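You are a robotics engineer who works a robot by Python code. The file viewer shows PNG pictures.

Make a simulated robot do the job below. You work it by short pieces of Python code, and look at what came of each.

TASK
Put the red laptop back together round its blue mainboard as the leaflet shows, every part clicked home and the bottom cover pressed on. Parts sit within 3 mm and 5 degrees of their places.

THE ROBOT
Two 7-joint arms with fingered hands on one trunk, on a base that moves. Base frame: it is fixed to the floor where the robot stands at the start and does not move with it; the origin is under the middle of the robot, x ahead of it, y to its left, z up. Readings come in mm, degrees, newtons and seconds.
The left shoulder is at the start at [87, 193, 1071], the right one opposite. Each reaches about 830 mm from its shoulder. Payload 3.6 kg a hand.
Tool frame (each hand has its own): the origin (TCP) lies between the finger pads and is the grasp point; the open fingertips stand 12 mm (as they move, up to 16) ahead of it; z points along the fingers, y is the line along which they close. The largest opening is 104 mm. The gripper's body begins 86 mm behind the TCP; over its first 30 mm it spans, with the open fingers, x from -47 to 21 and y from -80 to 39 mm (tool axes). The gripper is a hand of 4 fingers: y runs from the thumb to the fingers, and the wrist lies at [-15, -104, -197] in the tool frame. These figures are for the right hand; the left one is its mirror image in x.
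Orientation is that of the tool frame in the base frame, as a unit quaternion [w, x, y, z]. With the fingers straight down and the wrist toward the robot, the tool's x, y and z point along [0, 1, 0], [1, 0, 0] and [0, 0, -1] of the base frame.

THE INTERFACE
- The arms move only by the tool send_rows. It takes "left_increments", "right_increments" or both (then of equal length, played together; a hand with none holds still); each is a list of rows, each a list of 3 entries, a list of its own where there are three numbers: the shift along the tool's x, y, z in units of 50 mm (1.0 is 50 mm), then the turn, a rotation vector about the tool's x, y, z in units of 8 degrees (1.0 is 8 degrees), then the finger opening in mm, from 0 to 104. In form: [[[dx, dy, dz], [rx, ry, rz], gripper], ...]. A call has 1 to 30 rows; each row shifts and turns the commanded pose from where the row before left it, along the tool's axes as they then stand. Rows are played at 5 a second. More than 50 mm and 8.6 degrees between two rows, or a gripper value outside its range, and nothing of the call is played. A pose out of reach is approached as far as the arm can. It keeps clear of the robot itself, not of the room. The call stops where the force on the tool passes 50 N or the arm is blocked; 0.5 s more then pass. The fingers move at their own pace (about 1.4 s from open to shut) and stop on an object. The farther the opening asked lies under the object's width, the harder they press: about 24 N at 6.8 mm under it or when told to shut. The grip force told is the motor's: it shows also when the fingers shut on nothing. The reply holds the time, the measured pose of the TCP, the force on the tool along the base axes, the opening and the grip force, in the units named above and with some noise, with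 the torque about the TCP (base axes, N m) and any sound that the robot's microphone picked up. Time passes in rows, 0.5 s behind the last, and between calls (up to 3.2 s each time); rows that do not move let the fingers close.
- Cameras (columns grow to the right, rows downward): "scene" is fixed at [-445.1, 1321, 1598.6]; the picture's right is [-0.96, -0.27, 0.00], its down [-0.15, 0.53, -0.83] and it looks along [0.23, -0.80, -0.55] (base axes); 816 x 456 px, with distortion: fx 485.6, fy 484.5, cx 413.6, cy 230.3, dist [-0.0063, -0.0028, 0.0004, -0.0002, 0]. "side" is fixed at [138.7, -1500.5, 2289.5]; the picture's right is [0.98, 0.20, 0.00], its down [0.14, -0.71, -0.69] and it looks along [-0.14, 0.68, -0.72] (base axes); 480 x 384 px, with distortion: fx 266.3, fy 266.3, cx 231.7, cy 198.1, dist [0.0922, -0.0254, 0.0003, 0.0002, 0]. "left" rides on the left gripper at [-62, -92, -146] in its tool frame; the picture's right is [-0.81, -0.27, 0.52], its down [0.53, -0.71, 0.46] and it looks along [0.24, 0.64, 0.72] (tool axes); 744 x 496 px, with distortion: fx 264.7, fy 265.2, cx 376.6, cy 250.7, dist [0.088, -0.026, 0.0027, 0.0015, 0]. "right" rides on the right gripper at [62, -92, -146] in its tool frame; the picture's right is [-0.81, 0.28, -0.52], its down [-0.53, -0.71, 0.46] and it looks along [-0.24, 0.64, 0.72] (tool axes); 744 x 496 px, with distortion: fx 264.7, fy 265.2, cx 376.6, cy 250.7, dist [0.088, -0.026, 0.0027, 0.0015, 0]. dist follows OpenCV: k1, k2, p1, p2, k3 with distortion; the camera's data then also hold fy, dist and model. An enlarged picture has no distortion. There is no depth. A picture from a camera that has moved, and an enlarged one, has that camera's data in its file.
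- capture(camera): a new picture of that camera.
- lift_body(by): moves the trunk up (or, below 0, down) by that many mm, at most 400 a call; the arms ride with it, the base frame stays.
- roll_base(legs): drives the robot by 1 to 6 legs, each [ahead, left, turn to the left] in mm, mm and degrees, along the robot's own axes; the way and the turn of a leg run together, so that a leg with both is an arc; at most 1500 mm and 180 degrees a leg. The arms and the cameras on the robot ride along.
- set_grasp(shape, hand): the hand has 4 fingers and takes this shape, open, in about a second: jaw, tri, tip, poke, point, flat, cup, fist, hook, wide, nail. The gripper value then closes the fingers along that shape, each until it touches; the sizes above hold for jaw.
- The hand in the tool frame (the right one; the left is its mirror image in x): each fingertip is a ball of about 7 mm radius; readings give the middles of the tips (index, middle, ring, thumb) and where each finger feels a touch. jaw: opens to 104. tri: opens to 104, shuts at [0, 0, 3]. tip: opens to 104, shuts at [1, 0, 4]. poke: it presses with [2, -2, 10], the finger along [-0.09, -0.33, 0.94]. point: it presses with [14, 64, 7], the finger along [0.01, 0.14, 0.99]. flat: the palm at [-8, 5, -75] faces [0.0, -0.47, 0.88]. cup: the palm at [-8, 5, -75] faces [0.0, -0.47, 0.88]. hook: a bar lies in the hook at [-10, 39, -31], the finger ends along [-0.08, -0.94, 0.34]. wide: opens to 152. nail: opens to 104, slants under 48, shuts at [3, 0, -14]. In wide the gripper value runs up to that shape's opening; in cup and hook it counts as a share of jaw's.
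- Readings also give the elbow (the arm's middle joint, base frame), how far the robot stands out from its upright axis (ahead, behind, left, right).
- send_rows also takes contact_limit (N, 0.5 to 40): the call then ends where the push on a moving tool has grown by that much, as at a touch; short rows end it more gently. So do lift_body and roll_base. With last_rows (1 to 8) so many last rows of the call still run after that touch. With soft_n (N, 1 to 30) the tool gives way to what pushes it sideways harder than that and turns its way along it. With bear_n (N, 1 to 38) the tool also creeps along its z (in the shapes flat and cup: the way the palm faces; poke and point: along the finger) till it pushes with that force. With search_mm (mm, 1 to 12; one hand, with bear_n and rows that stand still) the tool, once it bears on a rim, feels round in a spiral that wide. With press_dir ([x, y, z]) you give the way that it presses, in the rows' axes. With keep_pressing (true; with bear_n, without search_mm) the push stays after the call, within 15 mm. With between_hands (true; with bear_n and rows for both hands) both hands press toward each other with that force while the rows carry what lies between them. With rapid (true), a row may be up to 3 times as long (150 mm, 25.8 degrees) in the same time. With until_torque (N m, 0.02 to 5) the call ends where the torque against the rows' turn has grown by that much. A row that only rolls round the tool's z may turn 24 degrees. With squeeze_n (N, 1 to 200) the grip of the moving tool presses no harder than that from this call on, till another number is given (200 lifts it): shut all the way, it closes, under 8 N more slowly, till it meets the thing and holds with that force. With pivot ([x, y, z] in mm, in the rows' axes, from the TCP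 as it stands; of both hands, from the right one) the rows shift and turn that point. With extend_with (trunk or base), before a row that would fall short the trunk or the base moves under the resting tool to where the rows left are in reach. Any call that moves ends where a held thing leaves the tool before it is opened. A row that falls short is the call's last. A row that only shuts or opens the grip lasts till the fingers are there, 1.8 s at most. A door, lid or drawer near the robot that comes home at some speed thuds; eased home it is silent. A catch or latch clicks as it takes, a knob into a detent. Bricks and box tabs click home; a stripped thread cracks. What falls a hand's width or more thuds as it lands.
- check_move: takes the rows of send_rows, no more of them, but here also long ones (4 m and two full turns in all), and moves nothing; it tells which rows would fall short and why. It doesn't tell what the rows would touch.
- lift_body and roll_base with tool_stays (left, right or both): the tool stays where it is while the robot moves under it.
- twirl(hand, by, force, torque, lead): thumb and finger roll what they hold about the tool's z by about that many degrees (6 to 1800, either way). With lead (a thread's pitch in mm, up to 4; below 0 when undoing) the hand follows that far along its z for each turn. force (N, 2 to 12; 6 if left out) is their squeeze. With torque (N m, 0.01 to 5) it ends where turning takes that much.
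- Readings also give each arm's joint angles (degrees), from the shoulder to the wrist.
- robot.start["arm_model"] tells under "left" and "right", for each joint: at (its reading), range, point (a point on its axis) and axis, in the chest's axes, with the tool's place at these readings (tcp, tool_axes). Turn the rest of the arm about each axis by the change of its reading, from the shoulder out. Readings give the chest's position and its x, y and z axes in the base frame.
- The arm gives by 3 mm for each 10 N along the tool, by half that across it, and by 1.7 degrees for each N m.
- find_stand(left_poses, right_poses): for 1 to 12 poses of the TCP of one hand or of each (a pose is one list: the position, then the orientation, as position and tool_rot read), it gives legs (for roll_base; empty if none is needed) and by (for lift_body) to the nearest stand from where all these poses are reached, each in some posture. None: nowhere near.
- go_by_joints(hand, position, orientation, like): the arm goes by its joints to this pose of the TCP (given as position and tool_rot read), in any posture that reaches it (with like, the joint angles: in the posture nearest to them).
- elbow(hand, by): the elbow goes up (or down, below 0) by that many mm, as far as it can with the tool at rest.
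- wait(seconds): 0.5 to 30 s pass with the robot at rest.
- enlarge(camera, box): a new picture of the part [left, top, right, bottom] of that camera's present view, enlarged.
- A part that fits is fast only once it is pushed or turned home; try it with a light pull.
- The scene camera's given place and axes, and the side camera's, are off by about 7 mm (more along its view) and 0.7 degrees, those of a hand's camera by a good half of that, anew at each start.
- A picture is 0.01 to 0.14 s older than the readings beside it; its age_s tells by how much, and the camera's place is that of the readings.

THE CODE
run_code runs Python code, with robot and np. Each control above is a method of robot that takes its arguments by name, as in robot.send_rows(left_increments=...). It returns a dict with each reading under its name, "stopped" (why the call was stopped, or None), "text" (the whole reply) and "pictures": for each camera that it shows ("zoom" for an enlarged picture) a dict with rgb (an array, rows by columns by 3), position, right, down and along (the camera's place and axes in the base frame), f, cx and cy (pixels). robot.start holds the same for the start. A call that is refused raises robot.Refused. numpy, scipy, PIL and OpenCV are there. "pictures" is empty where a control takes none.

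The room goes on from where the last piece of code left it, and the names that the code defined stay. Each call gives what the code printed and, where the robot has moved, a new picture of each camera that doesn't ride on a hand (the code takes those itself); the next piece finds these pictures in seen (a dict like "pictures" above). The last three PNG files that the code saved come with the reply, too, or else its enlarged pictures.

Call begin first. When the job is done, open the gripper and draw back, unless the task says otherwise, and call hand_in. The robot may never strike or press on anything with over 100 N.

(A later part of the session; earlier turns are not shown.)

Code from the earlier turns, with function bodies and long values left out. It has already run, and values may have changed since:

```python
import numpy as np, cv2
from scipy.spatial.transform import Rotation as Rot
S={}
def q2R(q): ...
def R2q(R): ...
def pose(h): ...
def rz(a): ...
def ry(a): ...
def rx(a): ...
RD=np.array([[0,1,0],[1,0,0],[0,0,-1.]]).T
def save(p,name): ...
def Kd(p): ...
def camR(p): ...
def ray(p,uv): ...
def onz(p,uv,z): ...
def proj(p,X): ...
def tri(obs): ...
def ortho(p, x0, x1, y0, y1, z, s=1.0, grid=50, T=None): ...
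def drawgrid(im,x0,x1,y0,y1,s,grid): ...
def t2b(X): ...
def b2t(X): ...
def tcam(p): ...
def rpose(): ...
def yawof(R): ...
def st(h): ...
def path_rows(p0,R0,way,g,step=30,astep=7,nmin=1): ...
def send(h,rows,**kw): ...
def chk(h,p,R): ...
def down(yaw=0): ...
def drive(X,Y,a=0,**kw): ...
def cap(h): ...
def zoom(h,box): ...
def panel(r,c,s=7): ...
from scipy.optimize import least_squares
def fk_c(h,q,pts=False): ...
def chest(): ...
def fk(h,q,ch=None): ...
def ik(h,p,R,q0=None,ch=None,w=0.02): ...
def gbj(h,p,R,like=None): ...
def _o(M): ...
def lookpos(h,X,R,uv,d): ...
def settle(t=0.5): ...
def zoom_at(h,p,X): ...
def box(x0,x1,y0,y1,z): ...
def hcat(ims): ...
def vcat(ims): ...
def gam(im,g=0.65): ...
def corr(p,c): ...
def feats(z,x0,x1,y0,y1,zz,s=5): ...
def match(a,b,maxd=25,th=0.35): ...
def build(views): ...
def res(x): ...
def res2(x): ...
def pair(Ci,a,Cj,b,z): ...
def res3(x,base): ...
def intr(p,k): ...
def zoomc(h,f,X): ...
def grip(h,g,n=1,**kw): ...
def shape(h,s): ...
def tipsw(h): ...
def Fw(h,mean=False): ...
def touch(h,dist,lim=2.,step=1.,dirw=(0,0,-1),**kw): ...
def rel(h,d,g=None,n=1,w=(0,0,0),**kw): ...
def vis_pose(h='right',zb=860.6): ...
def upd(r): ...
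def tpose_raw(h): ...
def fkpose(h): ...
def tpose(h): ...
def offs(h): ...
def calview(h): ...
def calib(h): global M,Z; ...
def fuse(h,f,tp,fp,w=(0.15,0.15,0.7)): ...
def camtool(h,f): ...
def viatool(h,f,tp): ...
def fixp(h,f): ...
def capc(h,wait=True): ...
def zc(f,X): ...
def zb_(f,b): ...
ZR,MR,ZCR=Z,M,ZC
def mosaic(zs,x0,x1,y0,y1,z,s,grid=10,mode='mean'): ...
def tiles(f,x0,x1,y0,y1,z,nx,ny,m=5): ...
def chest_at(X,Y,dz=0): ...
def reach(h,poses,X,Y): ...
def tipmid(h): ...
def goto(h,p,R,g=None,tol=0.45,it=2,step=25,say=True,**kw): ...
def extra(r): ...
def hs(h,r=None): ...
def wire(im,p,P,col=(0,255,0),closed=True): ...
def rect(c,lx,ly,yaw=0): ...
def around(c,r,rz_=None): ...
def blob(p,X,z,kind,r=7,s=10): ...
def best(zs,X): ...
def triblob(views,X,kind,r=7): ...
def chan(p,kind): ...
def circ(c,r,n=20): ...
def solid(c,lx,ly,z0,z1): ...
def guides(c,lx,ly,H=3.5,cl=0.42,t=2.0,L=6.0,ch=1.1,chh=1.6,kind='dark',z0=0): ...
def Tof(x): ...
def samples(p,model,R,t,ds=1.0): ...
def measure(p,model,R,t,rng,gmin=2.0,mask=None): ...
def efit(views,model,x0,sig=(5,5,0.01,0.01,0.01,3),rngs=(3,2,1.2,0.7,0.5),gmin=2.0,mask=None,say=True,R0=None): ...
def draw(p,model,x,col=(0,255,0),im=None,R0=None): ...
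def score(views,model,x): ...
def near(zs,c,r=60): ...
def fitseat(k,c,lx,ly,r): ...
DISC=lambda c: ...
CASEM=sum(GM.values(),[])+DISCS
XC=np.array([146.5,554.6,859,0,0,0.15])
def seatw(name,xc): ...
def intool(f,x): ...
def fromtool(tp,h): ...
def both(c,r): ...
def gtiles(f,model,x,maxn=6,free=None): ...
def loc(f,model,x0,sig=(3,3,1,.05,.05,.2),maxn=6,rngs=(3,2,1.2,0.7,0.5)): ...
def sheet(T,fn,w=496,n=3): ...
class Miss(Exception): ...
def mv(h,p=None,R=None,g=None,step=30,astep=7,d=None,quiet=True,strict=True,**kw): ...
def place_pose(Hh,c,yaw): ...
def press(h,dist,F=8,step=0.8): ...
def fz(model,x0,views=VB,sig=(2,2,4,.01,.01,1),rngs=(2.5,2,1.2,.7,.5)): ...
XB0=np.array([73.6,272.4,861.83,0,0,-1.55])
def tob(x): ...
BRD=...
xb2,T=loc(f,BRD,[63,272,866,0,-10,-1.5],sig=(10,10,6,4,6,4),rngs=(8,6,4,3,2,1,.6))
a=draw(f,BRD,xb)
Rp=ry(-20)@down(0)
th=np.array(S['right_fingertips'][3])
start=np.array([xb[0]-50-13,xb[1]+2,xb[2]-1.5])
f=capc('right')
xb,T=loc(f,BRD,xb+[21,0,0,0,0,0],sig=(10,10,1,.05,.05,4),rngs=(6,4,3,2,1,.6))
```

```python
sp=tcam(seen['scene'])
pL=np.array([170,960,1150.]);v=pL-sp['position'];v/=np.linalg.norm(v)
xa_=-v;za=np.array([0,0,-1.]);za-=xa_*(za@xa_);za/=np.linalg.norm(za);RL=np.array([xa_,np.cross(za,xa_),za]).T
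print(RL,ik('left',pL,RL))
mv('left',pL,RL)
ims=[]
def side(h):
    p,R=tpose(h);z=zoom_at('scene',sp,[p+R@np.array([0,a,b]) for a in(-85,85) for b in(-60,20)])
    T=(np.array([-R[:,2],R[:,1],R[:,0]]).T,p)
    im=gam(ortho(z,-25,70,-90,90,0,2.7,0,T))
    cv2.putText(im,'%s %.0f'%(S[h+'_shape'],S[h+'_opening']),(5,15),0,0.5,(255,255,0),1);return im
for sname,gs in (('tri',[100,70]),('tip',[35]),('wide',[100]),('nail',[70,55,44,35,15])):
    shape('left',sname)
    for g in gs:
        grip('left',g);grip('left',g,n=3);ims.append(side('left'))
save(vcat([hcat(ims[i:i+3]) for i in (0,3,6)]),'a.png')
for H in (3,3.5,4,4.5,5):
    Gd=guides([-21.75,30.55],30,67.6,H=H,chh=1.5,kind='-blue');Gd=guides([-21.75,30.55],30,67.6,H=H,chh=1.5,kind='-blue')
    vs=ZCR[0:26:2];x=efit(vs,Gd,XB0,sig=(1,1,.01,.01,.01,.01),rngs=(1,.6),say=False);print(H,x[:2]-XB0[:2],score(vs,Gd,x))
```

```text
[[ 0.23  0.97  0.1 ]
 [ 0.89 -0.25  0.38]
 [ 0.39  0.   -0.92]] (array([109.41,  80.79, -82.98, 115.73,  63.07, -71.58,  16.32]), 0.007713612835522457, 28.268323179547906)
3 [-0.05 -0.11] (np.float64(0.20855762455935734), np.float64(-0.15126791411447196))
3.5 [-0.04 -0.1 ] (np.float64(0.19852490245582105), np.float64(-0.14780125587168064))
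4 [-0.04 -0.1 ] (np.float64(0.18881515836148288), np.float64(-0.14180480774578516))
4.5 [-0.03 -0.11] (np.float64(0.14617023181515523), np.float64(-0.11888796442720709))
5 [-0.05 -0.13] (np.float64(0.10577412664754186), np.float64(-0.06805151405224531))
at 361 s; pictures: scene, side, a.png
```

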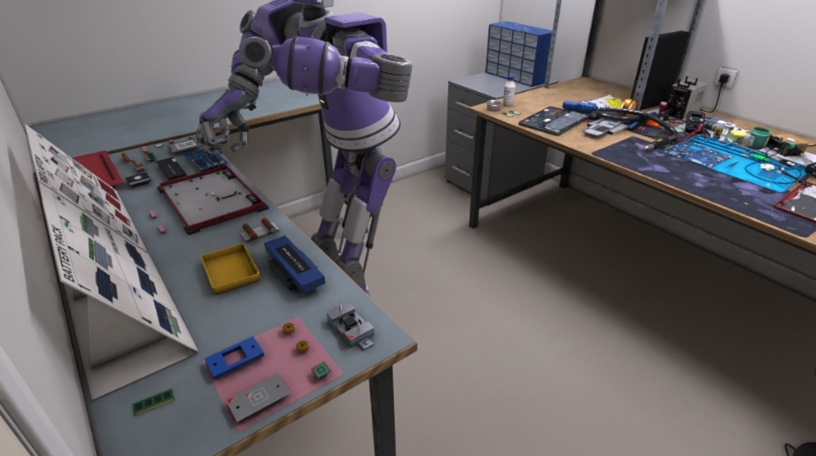

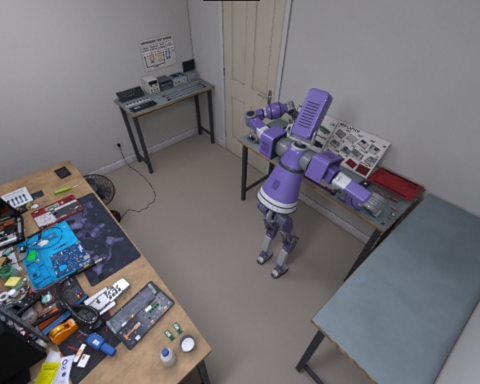

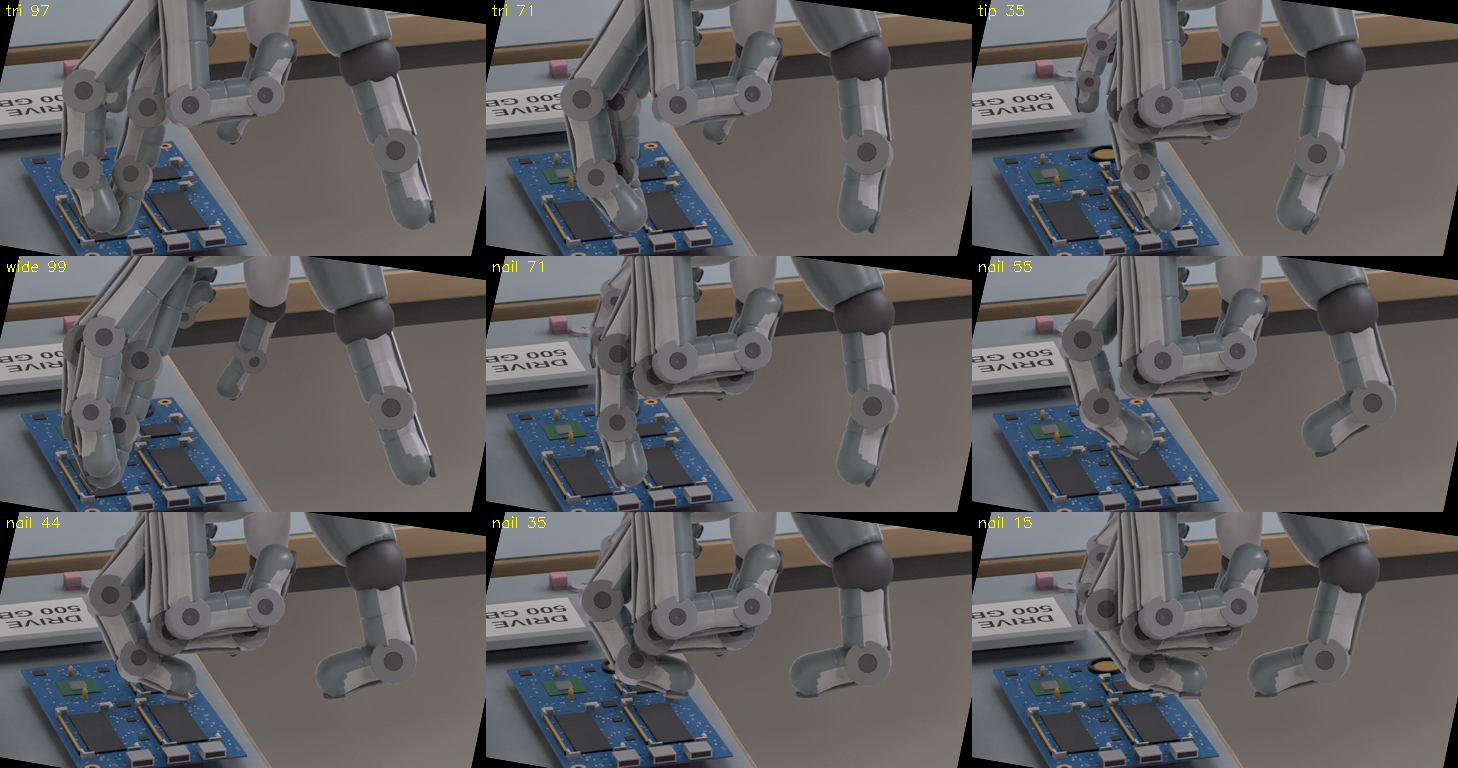

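```python
for H in (5,5.5,6,6.5):
  for ly in (67.6,68):
    Gd=guides([-21.75,30.55],30,ly,H=H,chh=1.5,kind='-blue')
    vs=ZCR[0:26:2];x=efit(vs,Gd,XB0,sig=(1,1,.01,.01,.01,.01),rngs=(1,.6),say=False);print(H,ly,x[:2]-XB0[:2],np.round(score(vs,Gd,x),3))
mv('left',[170,960,1080],down(-10))
mv('right',[120,380,960],down(0));mv('right',[205,530,900],down(0),g=30)
r=touch('right',35,2,1.5)
r=rel('right',[0,0,-1.5],n=2);settle(0.5);print(Fw('right',True))
for i in range(4):
    r=rel('right',[0,-3,0],n=2);print(tpose('right')[0],Fw('right'),extra(r))
rel('right',[0,0,50],n=3)
```

```text
5 67.6 [-0.05 -0.13] [ 0.11 -0.07]
5 68 [-0.04 -0.01] [ 0.14 -0.06]
5.5 67.6 [-0.06 -0.14] [ 0.09 -0.03]
5.5 68 [-0.06  0.02] [ 0.12 -0.03]
6 67.6 [-0.08 -0.14] [0.1 0. ]
6 68 [-0.07  0.04] [ 0.12 -0.01]
6.5 67.6 [-0.09 -0.13] [0.11 0.02]
6.5 68 [-0.08  0.05] [0.12 0.  ]
touch [204.86 529.2  870.38] F [-0.24  0.32 -0.2 ] M [ 0.01 -0.02 -0.01] open 26.0 | stopped in row 21 (right hand): the force on the tool changed by as much as was asked; the commanded pose now lies on the row's line, as far along as the tool got | 
[-0.16  0.    3.06]
[204.33 528.03 871.28] [0.65 1.12 3.5 ] right_touch: [[3.2, 24.0, 13.0], -, -, -]
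[204.98 524.06 871.67] [0.58 0.06 3.4 ] right_touch: [-, -, -, [3.7, -25.7, 12.0]]
[204.8  520.83 871.07] [0.45 2.22 4.2 ] right_touch: [[3.0, 24.4, 11.5], -, -, [5.8, -25.7, 11.5]]
[204.87 517.61 870.44] [-0.8   0.39  3.1 ] right_touch: [[3.0, 23.4, 11.7], -, -, -]
at 376 s; pictures: scene, side
```

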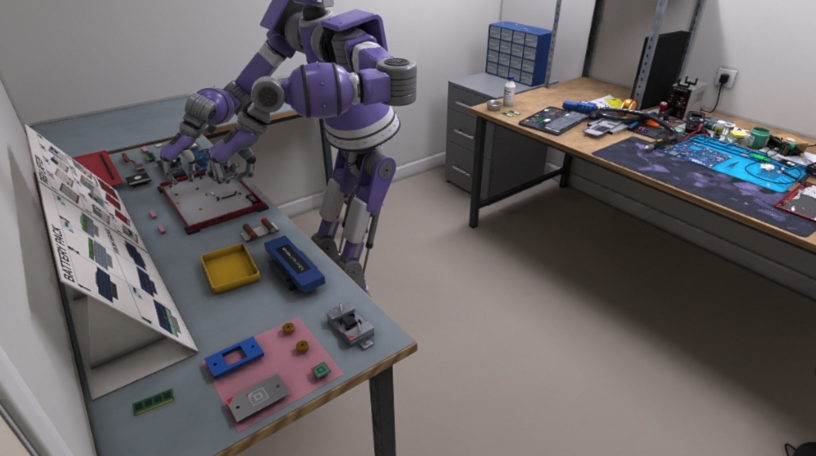

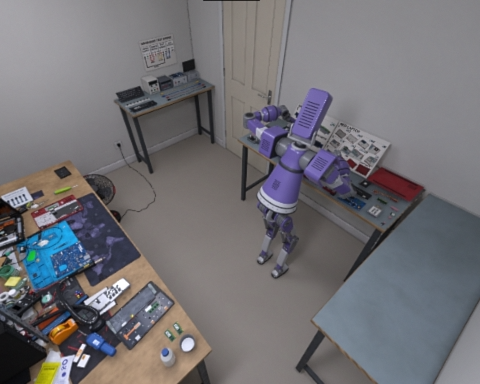

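```python
BG={'ram2':([-21.8,30.45],30,67.6),'ram1':([28.3,30.45],30,67.6),'wifi':([-26.84,-29.81],30,26)}
grip('right',39,n=3);grip('right',39,n=3);hs('right')
def bw(x,p): R,t=Tof(x);return t+R@np.array(p,float)
Rg=rz(xb[5])@ry(1)@RD;idx=np.array(S['right_fingertips'][0])
mv('right',[100,350,930],Rg)
mv('right',bw(xb,[2.8,0,30])-Rg@idx,Rg)
f=capc('right');xb,T=loc(f,BRD,xb,sig=(3,3,1,.05,.05,1))
d=bw(xb,[2.8,0,14])-(f['tp'][0]+f['tp'][1]@idx);print(d)
rel('right',d,n=3)
r=touch('right',9,1.5,0.6);hs('right',r)
f=capc('right');xb,T=loc(f,BRD,xb,sig=(3,3,1,1,1,1));R_,t_=Tof(xb);print((np.array(S['right_fingertips'])@f['tp'][1].T+f['tp'][0]-t_)@R_)
z=zc(f,around(bw(xb,[-20,0,5]),(40,20),5))
save(hcat([gam(z),gam(zoom('scene',[180,135,230,175]))]),'a.png')
```

```text
right [204.88 516.94 920.67] yaw 0.1 open 40.3 gf 0.1 F [-0.17 -0.06  0.1 ] idx [-0.2 27.1  4.8] th [  0.2 -27.2   2.3] | 
efit [ 72.77 267.48 861.74   0.06  -0.12   2.01] n 408 med 0.11
[  1.71   0.26 -14.78]
touch [ 48.51 267.45 875.41] F [-0.68 -0.26  0.5 ] M [-0.   -0.03 -0.03] open 40.4 | stopped in row 13 (right hand): the force on the tool changed by as much as was asked; the commanded pose now lies on the row's line, as far along as the tool got | right_touch: [[-3.2, 27.2, 11.1], -, -, -]
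right [ 48.51 267.45 875.41] yaw 1.8 open 40.4 gf 0.1 F [-0.68 -0.26  0.5 ] idx [-0.2 27.1  4.8] th [  0.2 -27.2   2.3] | stopped in row 13 (right hand): the force on the tool changed by as much as was asked; the commanded pose now lies on th right_touch: [[-3.2, 27.2, 11.1], -, -, -]
efit [ 72.92 268.34 862.22  -0.45  -1.43   2.18] n 352 med 0.12
[[  3.24  -0.19   8.41]
 [-25.28  -9.59  61.08]
 [-28.82 -25.35  69.26]
 [-50.9    0.5   13.25]]
at 386 s; pictures: scene, side, a.png
```

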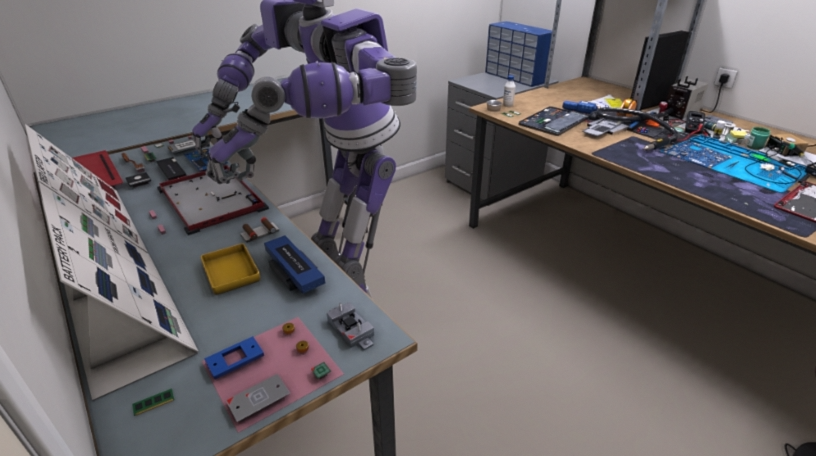

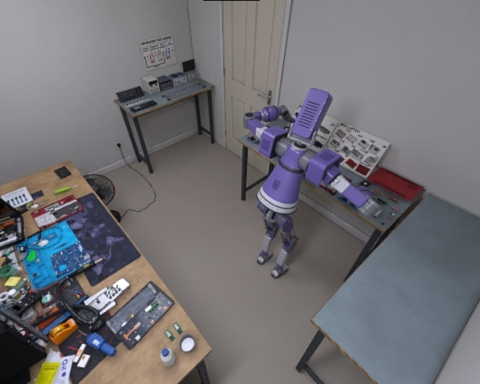

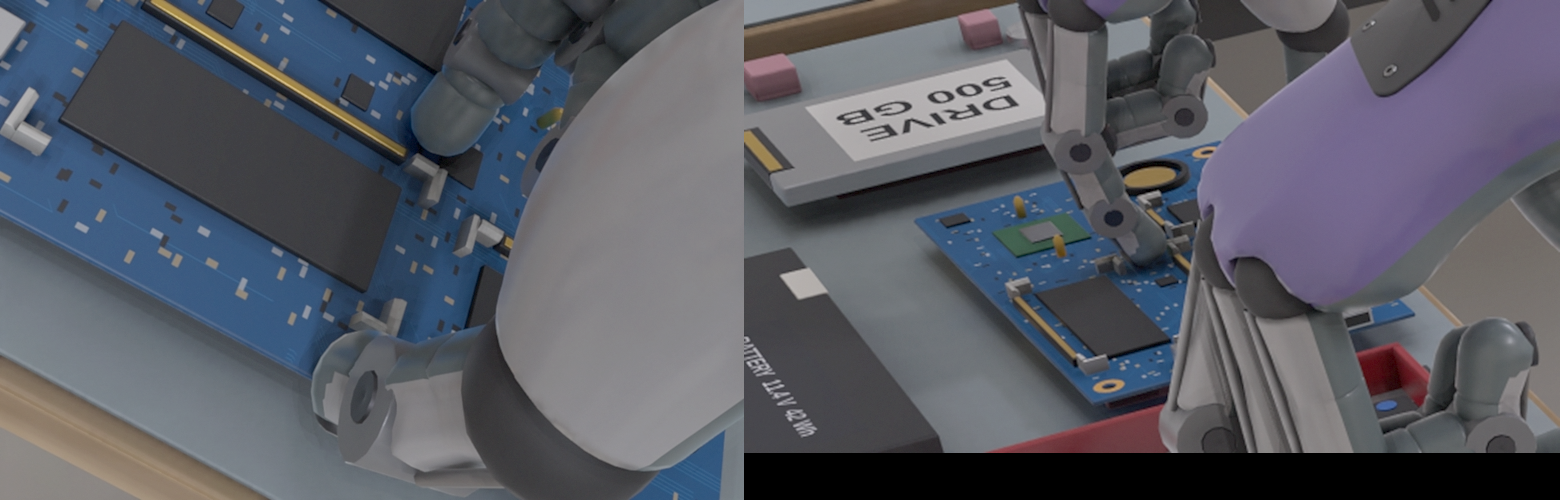

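```python
idx=np.array(S['right_fingertips'][0])
r=rel('right',[0,0,0.2],n=3,w=rz(2)@np.array([0,-3.8,0]),pivot=[float(v) for v in idx]);hs('right',r)
r=grip('right',20,squeeze_n=8);r=grip('right',20,n=4);hs('right',r)
def brd_rel(x0,sig=(3,3,1,1,1,1)):
    f=capc('right');x,T=loc(f,BRD,x0,sig=sig);R_,t_=Tof(x);print('tips in board',((np.array(S['right_fingertips'])@f['tp'][1].T+f['tp'][0]-t_)@R_)[[0,3]].ravel());return f,x,T
f,xb,T=brd_rel(xb);HB=intool(f,xb)
r=rel('right',[0,0,4],n=4);r=settle(1);hs('right',r)
f,xb1,T=brd_rel(fromtool(f['tp'],HB),(3,3,3,3,3,1))
z=zc(f,around(bw(xb,[-20,0,5]),(40,20),5))
save(hcat([draw(z,BRD,xb1),gam(zoom('scene',[180,135,230,175]))]),'a.png')
```

```text
right [ 47.76 267.09 873.78] yaw 1.8 open 40.4 gf 0.1 F [-0.44 -0.58  1.  ] idx [-0.2 27.1  4.8] th [  0.2 -27.2   2.3] |  
right [ 48.41 268.23 876.16] yaw 1.8 open 23.8 gf 8.4 F [ 0.64 -0.48  3.52] idx [-0.3 18.4  4. ] th [ -0.4 -15.3   2.1] |  left_mean force: [-0.01, 0.04, 0.09] | right_mean force: [0.77, 0.22, 3.52] | right_touch: [[1.8, 18.8, 10.6], -, -, [-1.7, -15.9, 9.2]]
efit [ 72.22 268.55 862.6   -0.45  -2.38   2.64] n 334 med 0.11
tips in board [ -5.77   0.54  12.29 -37.98   0.44  12.65]
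right [ 47.35 267.18 876.91] yaw 1.8 open 24.4 gf 8.1 F [-0.    0.05 -0.92] idx [-0.2 16.   3.5] th [ -0.2 -16.6   2.2] |  left_mean force: [-0.29, -0.2, -0.05] | right_mean force: [-0.04, 0.03, -0.92] | right_touch: [[-1.7, 17.1, 10.9], -, -, [-3.9, -18.2, 10.1]]
efit [ 69.41 267.76 863.34  -1.06  -3.22   3.38] n 335 med 0.11
tips in board [ -5.13  -0.03  11.25 -37.7    0.79  12.91]
at 392 s; pictures: scene, side, a.png
```

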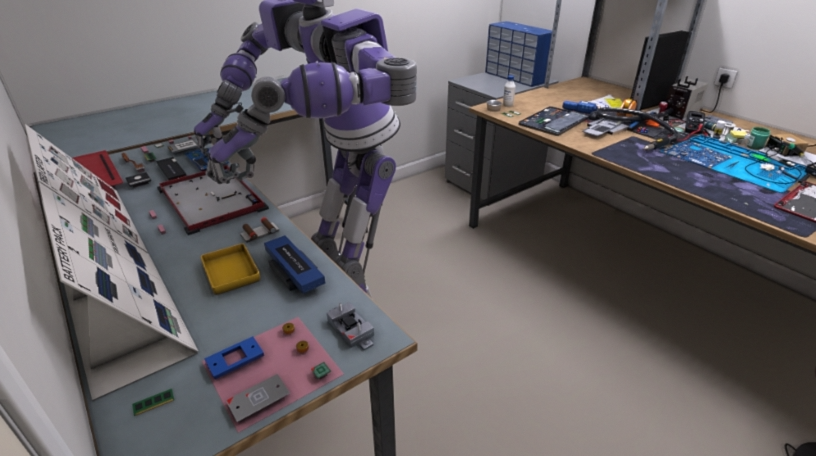

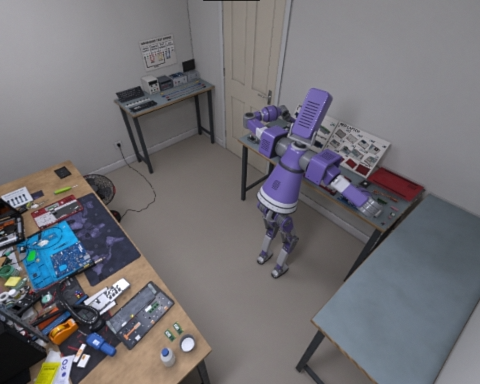

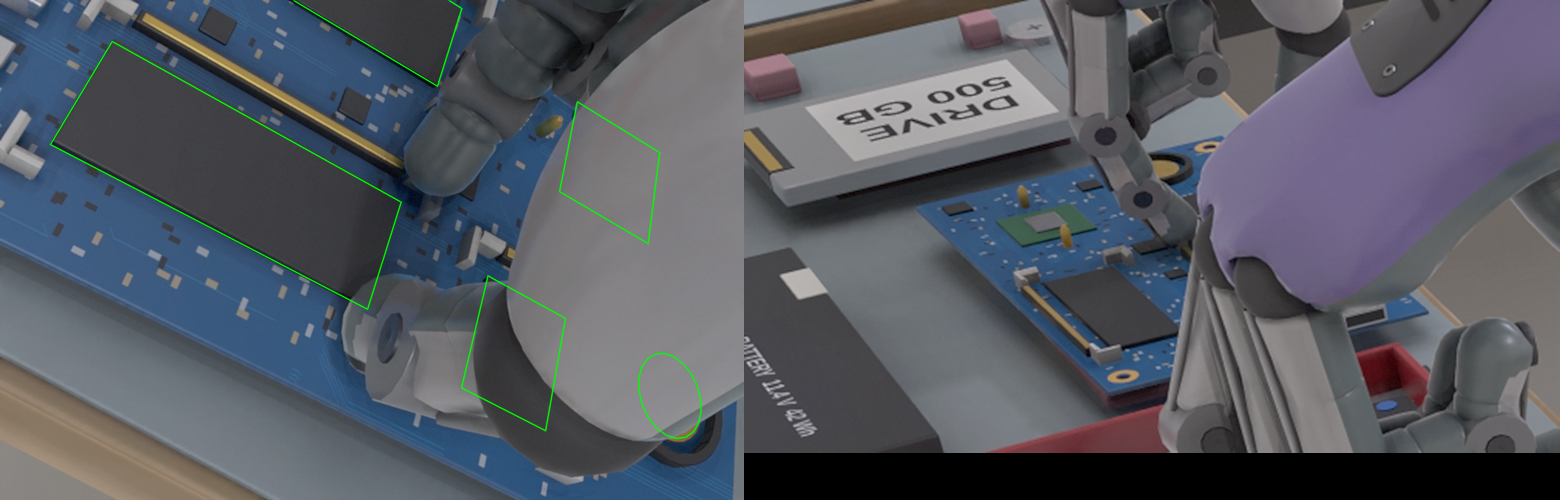

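```python
HB=intool(f,xb1)
r=rel('right',[0,0,5],n=4);r=settle(1);hs('right',r)
f,xb1,T=brd_rel(fromtool(f['tp'],HB) +[0,0,5,0,0,0],(3,3,3,3,3,1));HB=intool(f,xb1)
r=settle(4);hs('right',r)
f,xb1,T=brd_rel(xb1,(3,3,3,3,3,1));HB=intool(f,xb1)
save(vcat([sheet(T,lambda p:draw(p,BRD,xb1))]),'a.png')
```

```text
right [ 47.75 267.26 882.37] yaw 1.8 open 24.4 gf 7.4 F [ 0.33 -0.02 -0.97] idx [-0.2 16.   3.5] th [ -0.2 -16.6   2.2] |  left_mean force: [-0.06, -0.14, -0.02] | right_mean force: [0.22, 0.25, -0.97] | right_touch: [[-5.0, 16.7, 10.7], -, -, [-4.9, -17.9, 9.7]]
efit [ 69.42 267.98 868.27  -4.75  -3.06   3.07] n 346 med 0.11
tips in board [ -5.13  -0.56  11.63 -37.71   0.06  13.17]
right [ 47.74 267.75 882.23] yaw 1.8 open 24.4 gf 8.3 F [-0.01 -0.13 -0.88] idx [-0.2 16.   3.5] th [ -0.2 -16.6   2.2] |  left_mean force: [-0.12, -0.05, 0.01] | right_mean force: [0.1, -0.09, -0.88] | right_touch: [[-4.9, 15.8, 10.6], -, -, [-4.9, -18.4, 10.4]]
efit [ 69.46 267.97 868.2   -4.84  -3.11   3.07] n 340 med 0.12
tips in board [ -5.15  -0.57  11.71 -37.74   0.05  13.28]
at 399 s; pictures: scene, side, a.png
```

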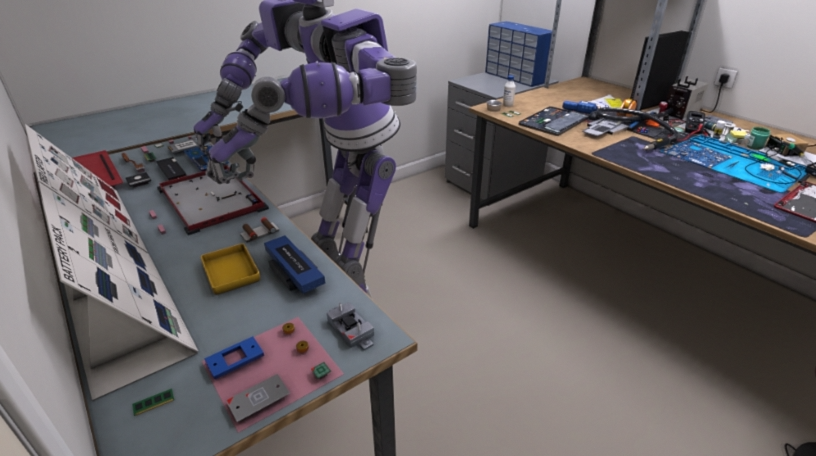

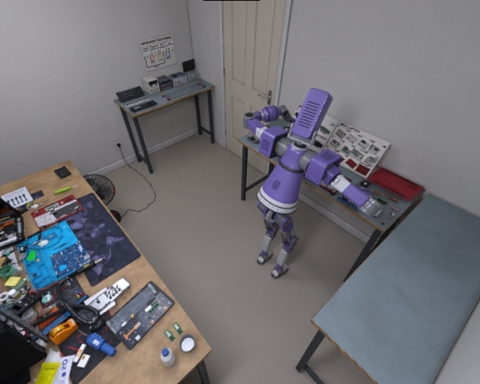

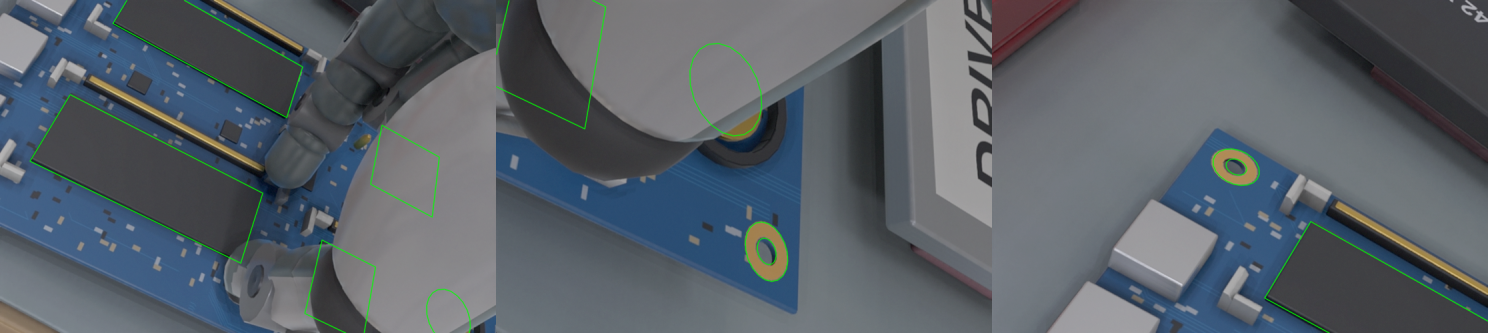

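```python
r=rel('right',[2,0,-5],n=4)
r=touch('right',5,1.5,0.5)
r=grip('right',42);hs('right',r)
rel('right',[0,0,35],n=4)
shape('right','nail');grip('right',48,n=3);grip('right',48,n=3);hs('right')
f=capc('right');xb,T=loc(f,BRD,[71,268,861.6,0,0,3],sig=(5,5,1,.05,.05,2),rngs=(4,3,2,1,.6))
save(draw(f,BRD,xb),'a.png')
```

```text
touch [ 49.87 266.75 876.55] F [-0.02 -0.14  0.5 ] M [ 0.03  0.02 -0.02] open 24.4 | stopped in row 4 (right hand): the force on the tool changed by as much as was asked; the commanded pose now lies on the row's line, as far along as the tool got | right_touch: [[-4.0, 16.1, 10.1], -, -, [-3.4, -18.1, 9.9]]
right [ 50.08 266.59 876.65] yaw 1.8 open 41.4 gf 0.0 F [-0.06 -0.12  0.38] idx [-0.1 27.7  4.1] th [ -0.6 -29.7   3.2] |  left_mean force: [-0.07, -0.12, 0.03] | right_mean force: [0.06, -0.12, 0.38]
right [ 49.6  268.37 911.28] yaw 1.8 open 48.7 gf 0.0 F [-0.12  0.04  0.02] idx [  1.   30.5 -12.3] th [ -0.1 -32.3 -13.4] | 
efit [ 71.63 268.39 862.15   0.02  -0.06   3.18] n 442 med 0.10
at 408 s; pictures: scene, side, a.png
```

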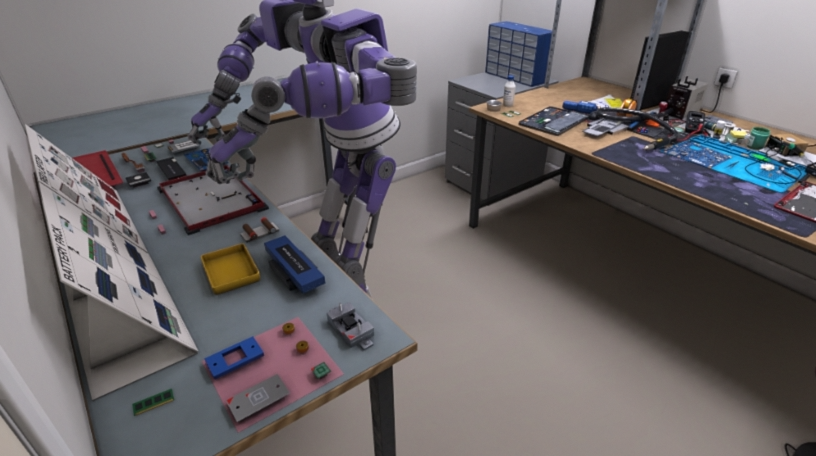

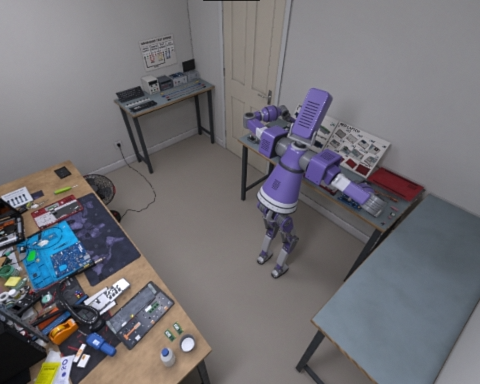

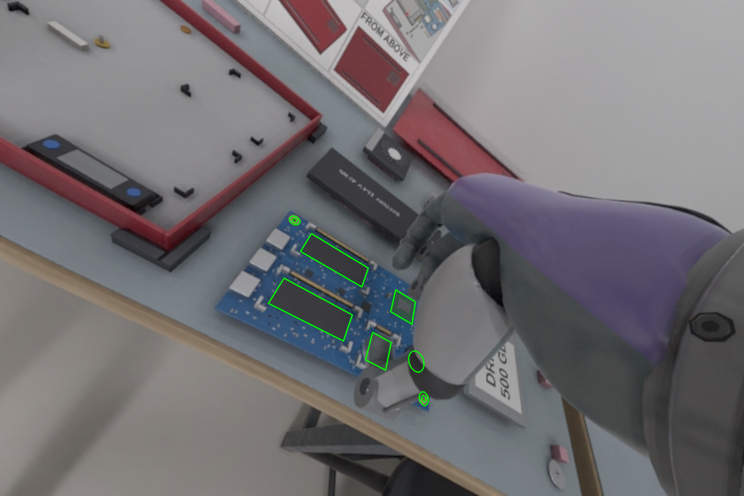

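```python
grip('right',41,n=2);grip('right',45,n=3);grip('right',45,n=3);hs('right')
Rg=rz(xb[5])@ry(-3.5)@RD;mid=tipmid('right');print(mid)
nb=np.array([mid[0]+0.5,mid[1],-5.])
mv('right',bw(xb,[-26.6,11.8,16])-Rg@nb,Rg,step=15)
f=capc('right');xb,T=loc(f,BRD,xb,sig=(3,3,1,.05,.05,1))
d=bw(xb,[-26.6,11.8,6])-(f['tp'][0]+f['tp'][1]@nb);print(d)
rel('right',d,n=3)
r=touch('right',11,1.5,0.6);r=rel('right',[0,0,-0.8]);hs('right',r)
f,xb,T=brd_rel(xb)
a=gam(zc(f,around(bw(xb,[-25,12,3]),(40,20),5)))
r=grip('right',25,squeeze_n=8);r=grip('right',25,n=4);hs('right',r)
f,xb,T=brd_rel(xb);HB=intool(f,xb)
b=gam(zc(f,around(bw(xb,[-25,12,3]),(40,20),5)))
save(hcat([a,b]),'a.png')
```

```text
right [ 49.6  268.37 911.28] yaw 1.8 open 43.6 gf 0.0 F [ 0.26 -0.18  0.16] idx [  1.3  29.9 -14.1] th [  0.3 -29.8 -14. ] | 
[  0.8    0.05 -14.05]
efit [ 72.53 267.6  861.9    0.05  -0.1    2.94] n 211 med 0.07
[ 0.12 -0.47 -9.64]
touch [ 45.13 276.2  855.88] F [ 0.44 -0.42  0.3 ] M [-0.05 -0.04 -0.01] open 43.8 | stopped in row 16 (right hand): the force on the tool changed by as much as was asked; the commanded pose now lies on the row's line, as far along as the tool got | right_touch: [[5.0, 26.5, -6.2], -, -, -]
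right [ 45.45 276.34 855.58] yaw 3.5 open 43.9 gf 0.1 F [-0.11 -0.84  1.4 ] idx [  0.4  28.8 -14. ] th [  0.3 -29.8 -14. ] |  right_touch: [[4.9, 25.4, -5.2], -, -, -]
efit [ 71.72 267.27 861.8   -0.5   -1.42   3.17] n 213 med 0.07
tips in board [  3.16  11.24  10.28 -56.37  10.45   7.18]
right [ 46.04 276.99 855.07] yaw 3.5 open 41.8 gf 7.7 F [-0.19 -0.02  0.13] idx [  1.3  28.4 -13.3] th [  0.1 -27.7 -14.9] |  left_mean force: [-0.05, 0.0, -0.04] | right_mean force: [-0.1, -0.16, 0.13] | right_touch: [[-1.5, 24.1, -7.6], -, -, [2.0, -23.3, -8.0]]
efit [ 73.7  268.06 862.18  -0.54  -1.52   3.05] n 220 med 0.09
tips in board [  0.69  11.53   8.24 -55.42   9.91   7.83]
at 420 s; pictures: scene, side, a.png
```

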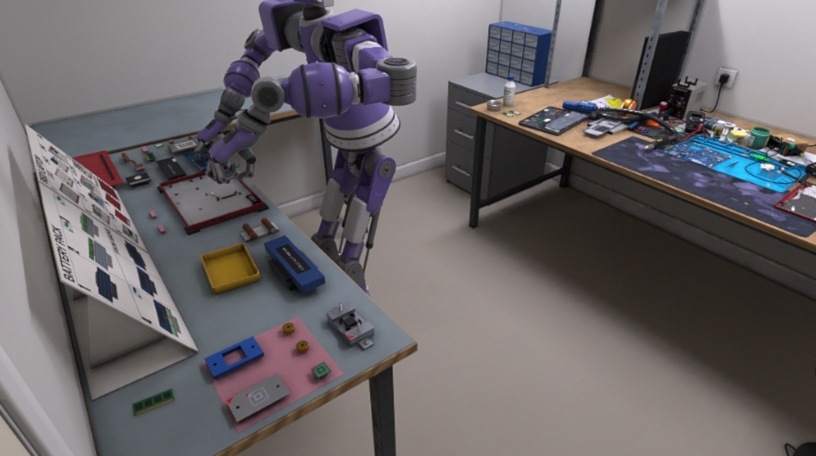

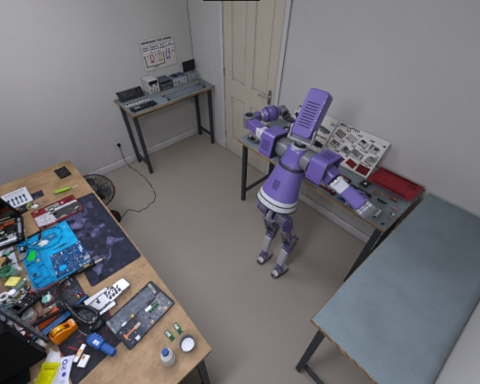

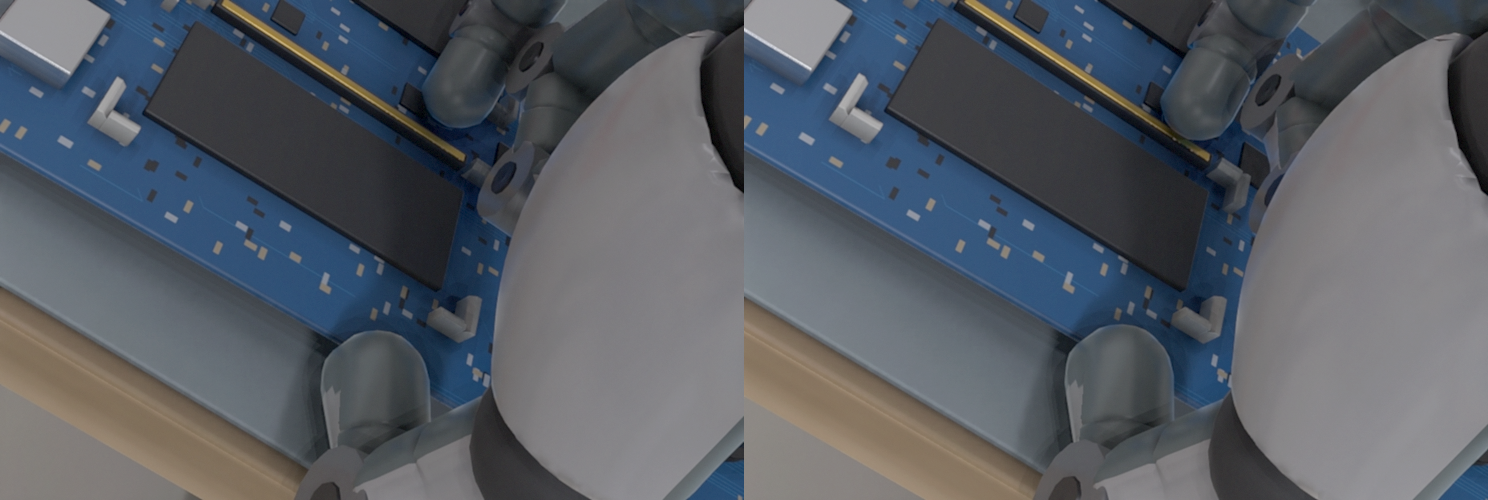

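```python
R0_,t0_=Tof(XB0)
def bfeats(p,x,s=5):
    R,t=Tof(x);im=ortho(p,-55,55,-90,90,0,s,0,(R,t));g=cv2.cvtColor(im,cv2.COLOR_RGB2GRAY)
    m=cv2.erode((g>0).astype(np.uint8),np.ones((21,21),np.uint8))
    blue=cv2.dilate(((im[...,2].astype(int)-im[...,0])>18).astype(np.uint8),np.ones((9,9),np.uint8))
    g=cv2.createCLAHE(3.0,(6,6)).apply(g)
    k,d=cv2.SIFT_create(2500,contrastThreshold=0.02).detectAndCompute(g,m*blue)
    if len(k)<10: return None
    P=np.array([[55-a.pt[1]/s,90-a.pt[0]/s,0] for a in k]);return P,d,proj(p,P@R.T+t)
BREF=[bfeats(ZCR[i],XB0) for i in (0,1,2,3,24,25)]
def bfit(T,x0,it=2,sig=(10,10,10,10,10,10)):
    x=np.array(x0,float)
    for _ in range(it):
        O=[]
        for p in T:
            ft=bfeats(p,x)
            if ft is None: continue
            for rf in BREF:
                g=match(rf,ft,maxd=12,th=0.25)
                if len(g)>=8: O.append((p,rf[0][g[:,0]],ft[2][g[:,1]]))
        if not O: print('no match');return x
        def res(y):
            R,t=Tof(y);return np.concatenate([((proj(p,P@R.T+t)-U)*200/p['f']).ravel() for p,P,U in O]+[(y-x0)/np.array(sig)*0.1])
        s=least_squares(res,x,loss='cauchy',f_scale=0.12);x=s.x
    print('bfit',x,len(s.fun)//2,'med %.3f'%np.median(np.abs(s.fun)));return x
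def bloc(f,x0,**kw):
    R,t=Tof(x0);T=[]
    for c in([-25,55,0],[25,55,0],[-25,-60,0],[25,-60,0],[0,0,0]):
        try:T.append(zc(f,[R@(np.array(c)+[a,b,0])+t for a in(-27,27) for b in(-32,32)]))
        except robot.Refused: pass
    return bfit(T,x0,**kw),T
xb,T=bloc(f,xb)
for c in ([43,78,0],[-43,-78,0]):
    p=best(T,bw(xb,c))
    if p is not None:
        x=efit([p],[(circ([0,0,0],4.5),'gold')],np.r_[bw(xb,c),xb[3:]],sig=(2,2,.01,.01,.01,.01),rngs=(2,1,.5));R_,t_=Tof(xb);print(R_.T@(x[:3]-t_))
HB=intool(f,xb)
r=rel('right',[0,0,7],n=5);r=settle(1);hs('right',r)
f=capc('right');xb1,T=bloc(f,fromtool(f['tp'],HB));HB=intool(f,xb1)
r=settle(3);f=capc('right');xb1,T=bloc(f,xb1)
save(gam(zc(f,around(bw(xb1,[-25,12,3]),(40,20),5))),'a.png')
```

```text
bfit [ 72.77 268.37 862.87   0.04  -0.     2.93] 508 med 0.045
efit [111.74 348.49 862.93   0.04  -0.     2.93] n 20 med 0.04
[43.02 78.02  0.  ]
efit [ 34.27 189.   862.81   0.04  -0.     2.93] n 20 med 0.05
[-42.51 -77.29  -0.  ]
right [ 45.79 275.94 861.91] yaw 3.4 open 41.9 gf 8.1 F [ 0.29  0.07 -1.  ] idx [  1.3  28.4 -13.3] th [  0.1 -27.7 -14.9] |  left_mean force: [-0.14, 0.14, 0.09] | right_mean force: [0.12, 0.27, -1.0] | right_touch: [[-3.8, 24.0, -8.2], -, -, [1.7, -23.1, -7.7]]
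bfit [ 72.59 267.39 869.42  -2.14   0.88   2.69] 583 med 0.045
bfit [ 72.6  267.37 869.41  -2.16   0.86   2.69] 518 med 0.043
at 426 s; pictures: scene, side, a.png
```

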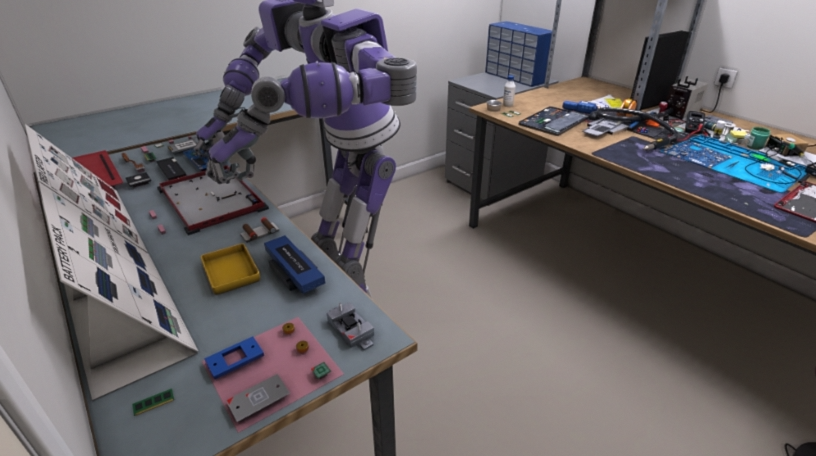

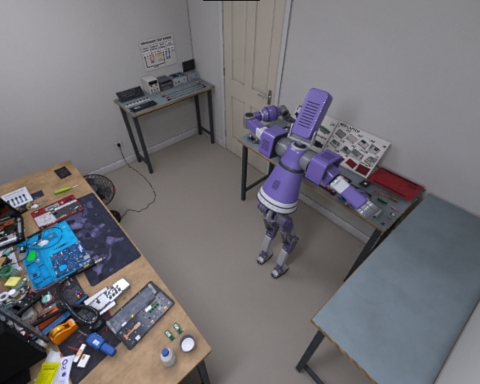

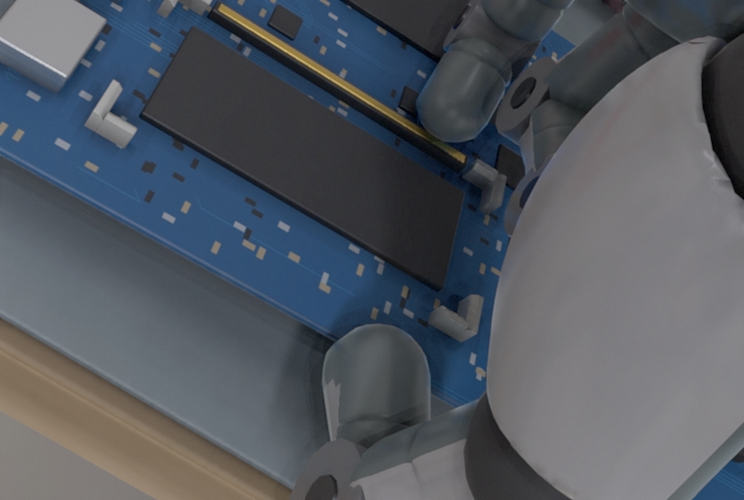

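```python
BREF=[((P-[0.255,0.365,0])*1.005,d,u) for P,d,u in BREF]
def bsc(c): return (np.array(c,float)-[0.255,0.365,0])*[1.005,1.005,1]
xb1,T=bloc(f,xb1);HB=intool(f,xb1);print(HB[0])
def mvobj(h,Hh,c,yaw,step=8,astep=1.5,**kw):
    p,R=place_pose(Hh,c,yaw);return mv(h,p,R,step=step,astep=astep,**kw)
r=rel('right',[0,0,10],n=5)
mvobj('right',HB,[74,270,886],1)
f=capc('right');xb1,T=bloc(f,fromtool(f['tp'],HB));HB=intool(f,xb1);hs('right')
bs=bw(XC,[49.8,62.75,3.6])
if abs(xb1[3])<3 and abs(xb1[4])<3:
    mvobj('right',HB,[110,380,888],0.2,step=6)
    r=mvobj('right',HB,[bs[0]-2,bs[1]-3,888],0.2,step=9);hs('right',r)
    f=capc('right');xb1,T=bloc(f,fromtool(f['tp'],HB));HB=intool(f,xb1)
    sc,T2=loc(f,CASEM,XC)
save(draw(f,CASEM,sc),'a.png')
```

```text
bfit [ 73.44 267.43 868.77  -2.14   0.88   2.69] 486 med 0.049
[-10.12  27.54  -5.19]
bfit [ 74.92 270.34 886.67  -0.52   0.05   1.11] 447 med 0.042
right [ 47.62 279.82 879.85] yaw 1.8 open 41.9 gf 7.7 F [ 0.05  0.21 -1.04] idx [  1.3  28.4 -13.3] th [  0.1 -27.7 -14.9] | 
right [166.98 623.58 884.33] yaw 0.6 open 41.9 gf 7.7 F [ 0.4 -0.2  0.3] idx [  1.3  28.4 -13.3] th [  0.1 -27.7 -14.9] |  right_touch: [[-3.1, 24.1, -8.4], -, -, [2.4, -23.3, -7.7]]
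bfit [193.33 613.93 890.78   2.1   -1.37   0.98] 549 med 0.048
efit [146.53 554.05 859.11   0.04   0.01   0.23] n 223 med 0.05
at 440 s; pictures: scene, side, a.png
```

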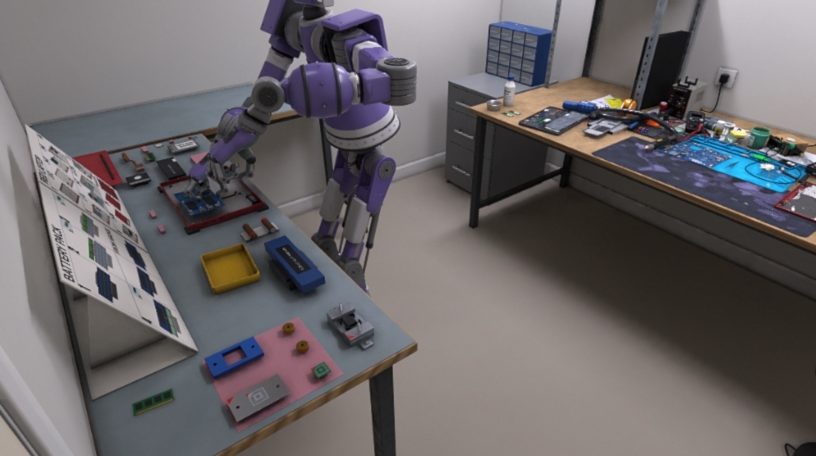

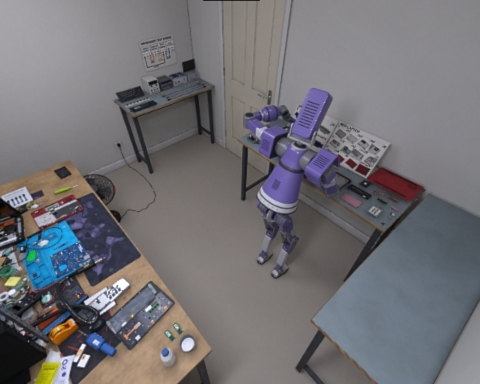

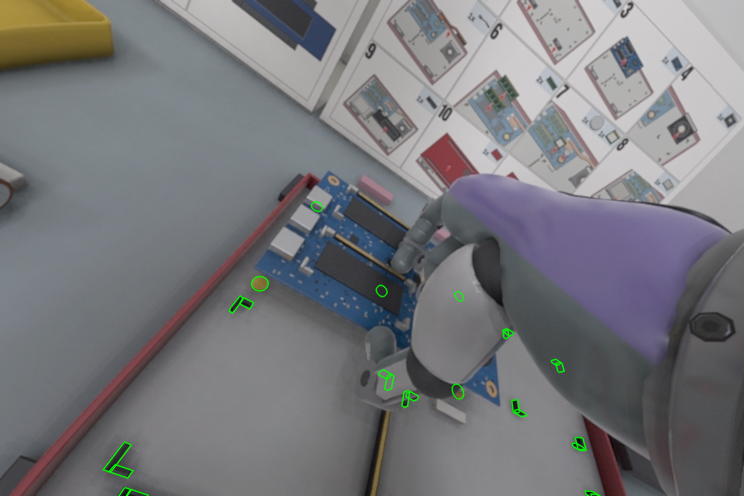

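```python
def objmove(h,xnow,xgoal,n=None,**kw):
    Rn,tn=Tof(xnow);Rg_,tg=Tof(xgoal);p,R=tpose(h)
    dR=Rg_@Rn.T;w=np.degrees(Rot.from_matrix(dR).as_rotvec())
    p1=tg+dR@(p-tn)
    if n is None: n=int(max(2,np.linalg.norm(p1-p)/4,np.linalg.norm(w)/0.8))
    return rel(h,p1-p,n=min(n,30),w=w,**kw)
def holes(xb,sc):
    return [bw(xb,a+[-1.6])-bw(sc,b+[7.5]) for a,b in(([43,78],[92.8,140.75]),([-43,-78],[6.8,-15.25]))]
print(HB[0],np.degrees(Rot.from_matrix(HB[1]).as_rotvec()),Fw('right',True));st('right')
for hgt in (16,11.5):
    r=objmove('right',xb1,np.r_[bw(sc,[49.8,62.75,hgt]),0,0,sc[5]],contact_limit=2);hs('right',r)
    f=capc('right');xb1,T=bloc(f,fromtool(f['tp'],HB));HB=intool(f,xb1);sc,T2=loc(f,CASEM,sc);print(holes(xb1,sc),HB[0])
z1=zc(f,around(bw(xb1,[43,78,-3]),12));z2=zc(f,around(bw(xb1,[-43,-78,-3]),12))
save(hcat([gam(z1),gam(z2)]),'a.png')
```

```text
[-10.15  27.22  -5.27] [-125.99 -125.71   -4.12] [-0.01 -0.16 -1.06]
right p [166.59 623.8  883.91] yaw 0.6 z [ 0.08  0.05 -1.  ] open 41.8 gf 8.0 F [ 0.18 -0.24 -1.9 ] M [0.03 0.02 0.  ] J [44.8, 7.8, -56.5, 96.8, -4.2, -81.5, 58.0] stop None
right [169.65 627.2  868.34] yaw 0.3 open 41.8 gf 8.5 F [-0.2  0.6 -1.8] idx [  0.9  26.4 -15.1] th [  0.2 -28.4 -14.5] |  right_touch: [[-2.4, 22.9, -8.9], -, -, [0.1, -23.6, -6.9]]
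bfit [196.21 617.12 875.86  -2.44   0.02   0.48] 612 med 0.045
efit [146.6  554.2  859.68   0.08   0.02   0.24] n 196 med 0.06
[array([-0.26,  0.  ,  3.57]), array([ 0.4 , -0.21, 10.45])] [-10.21  27.07  -5.69]
right [169.1  626.29 863.48] yaw -0.4 open 41.9 gf 7.6 F [ 0.1 -0.3 -1.3] idx [  1.6  27.8 -14.1] th [  1.6 -28.2 -14.8] |  right_touch: [[-3.2, 23.1, -8.6], -, -, [0.9, -22.1, -8.0]]
bfit [195.88 615.81 870.14   0.35   0.37  -0.96] 568 med 0.046
efit [147.02 553.52 859.41   0.08   0.02   0.26] n 114 med 0.06
[array([ 0.98, -1.59,  1.65]), array([-2.33,  0.26,  1.47])] [-10.17  27.06  -5.59]
at 443 s; pictures: scene, side, a.png
```

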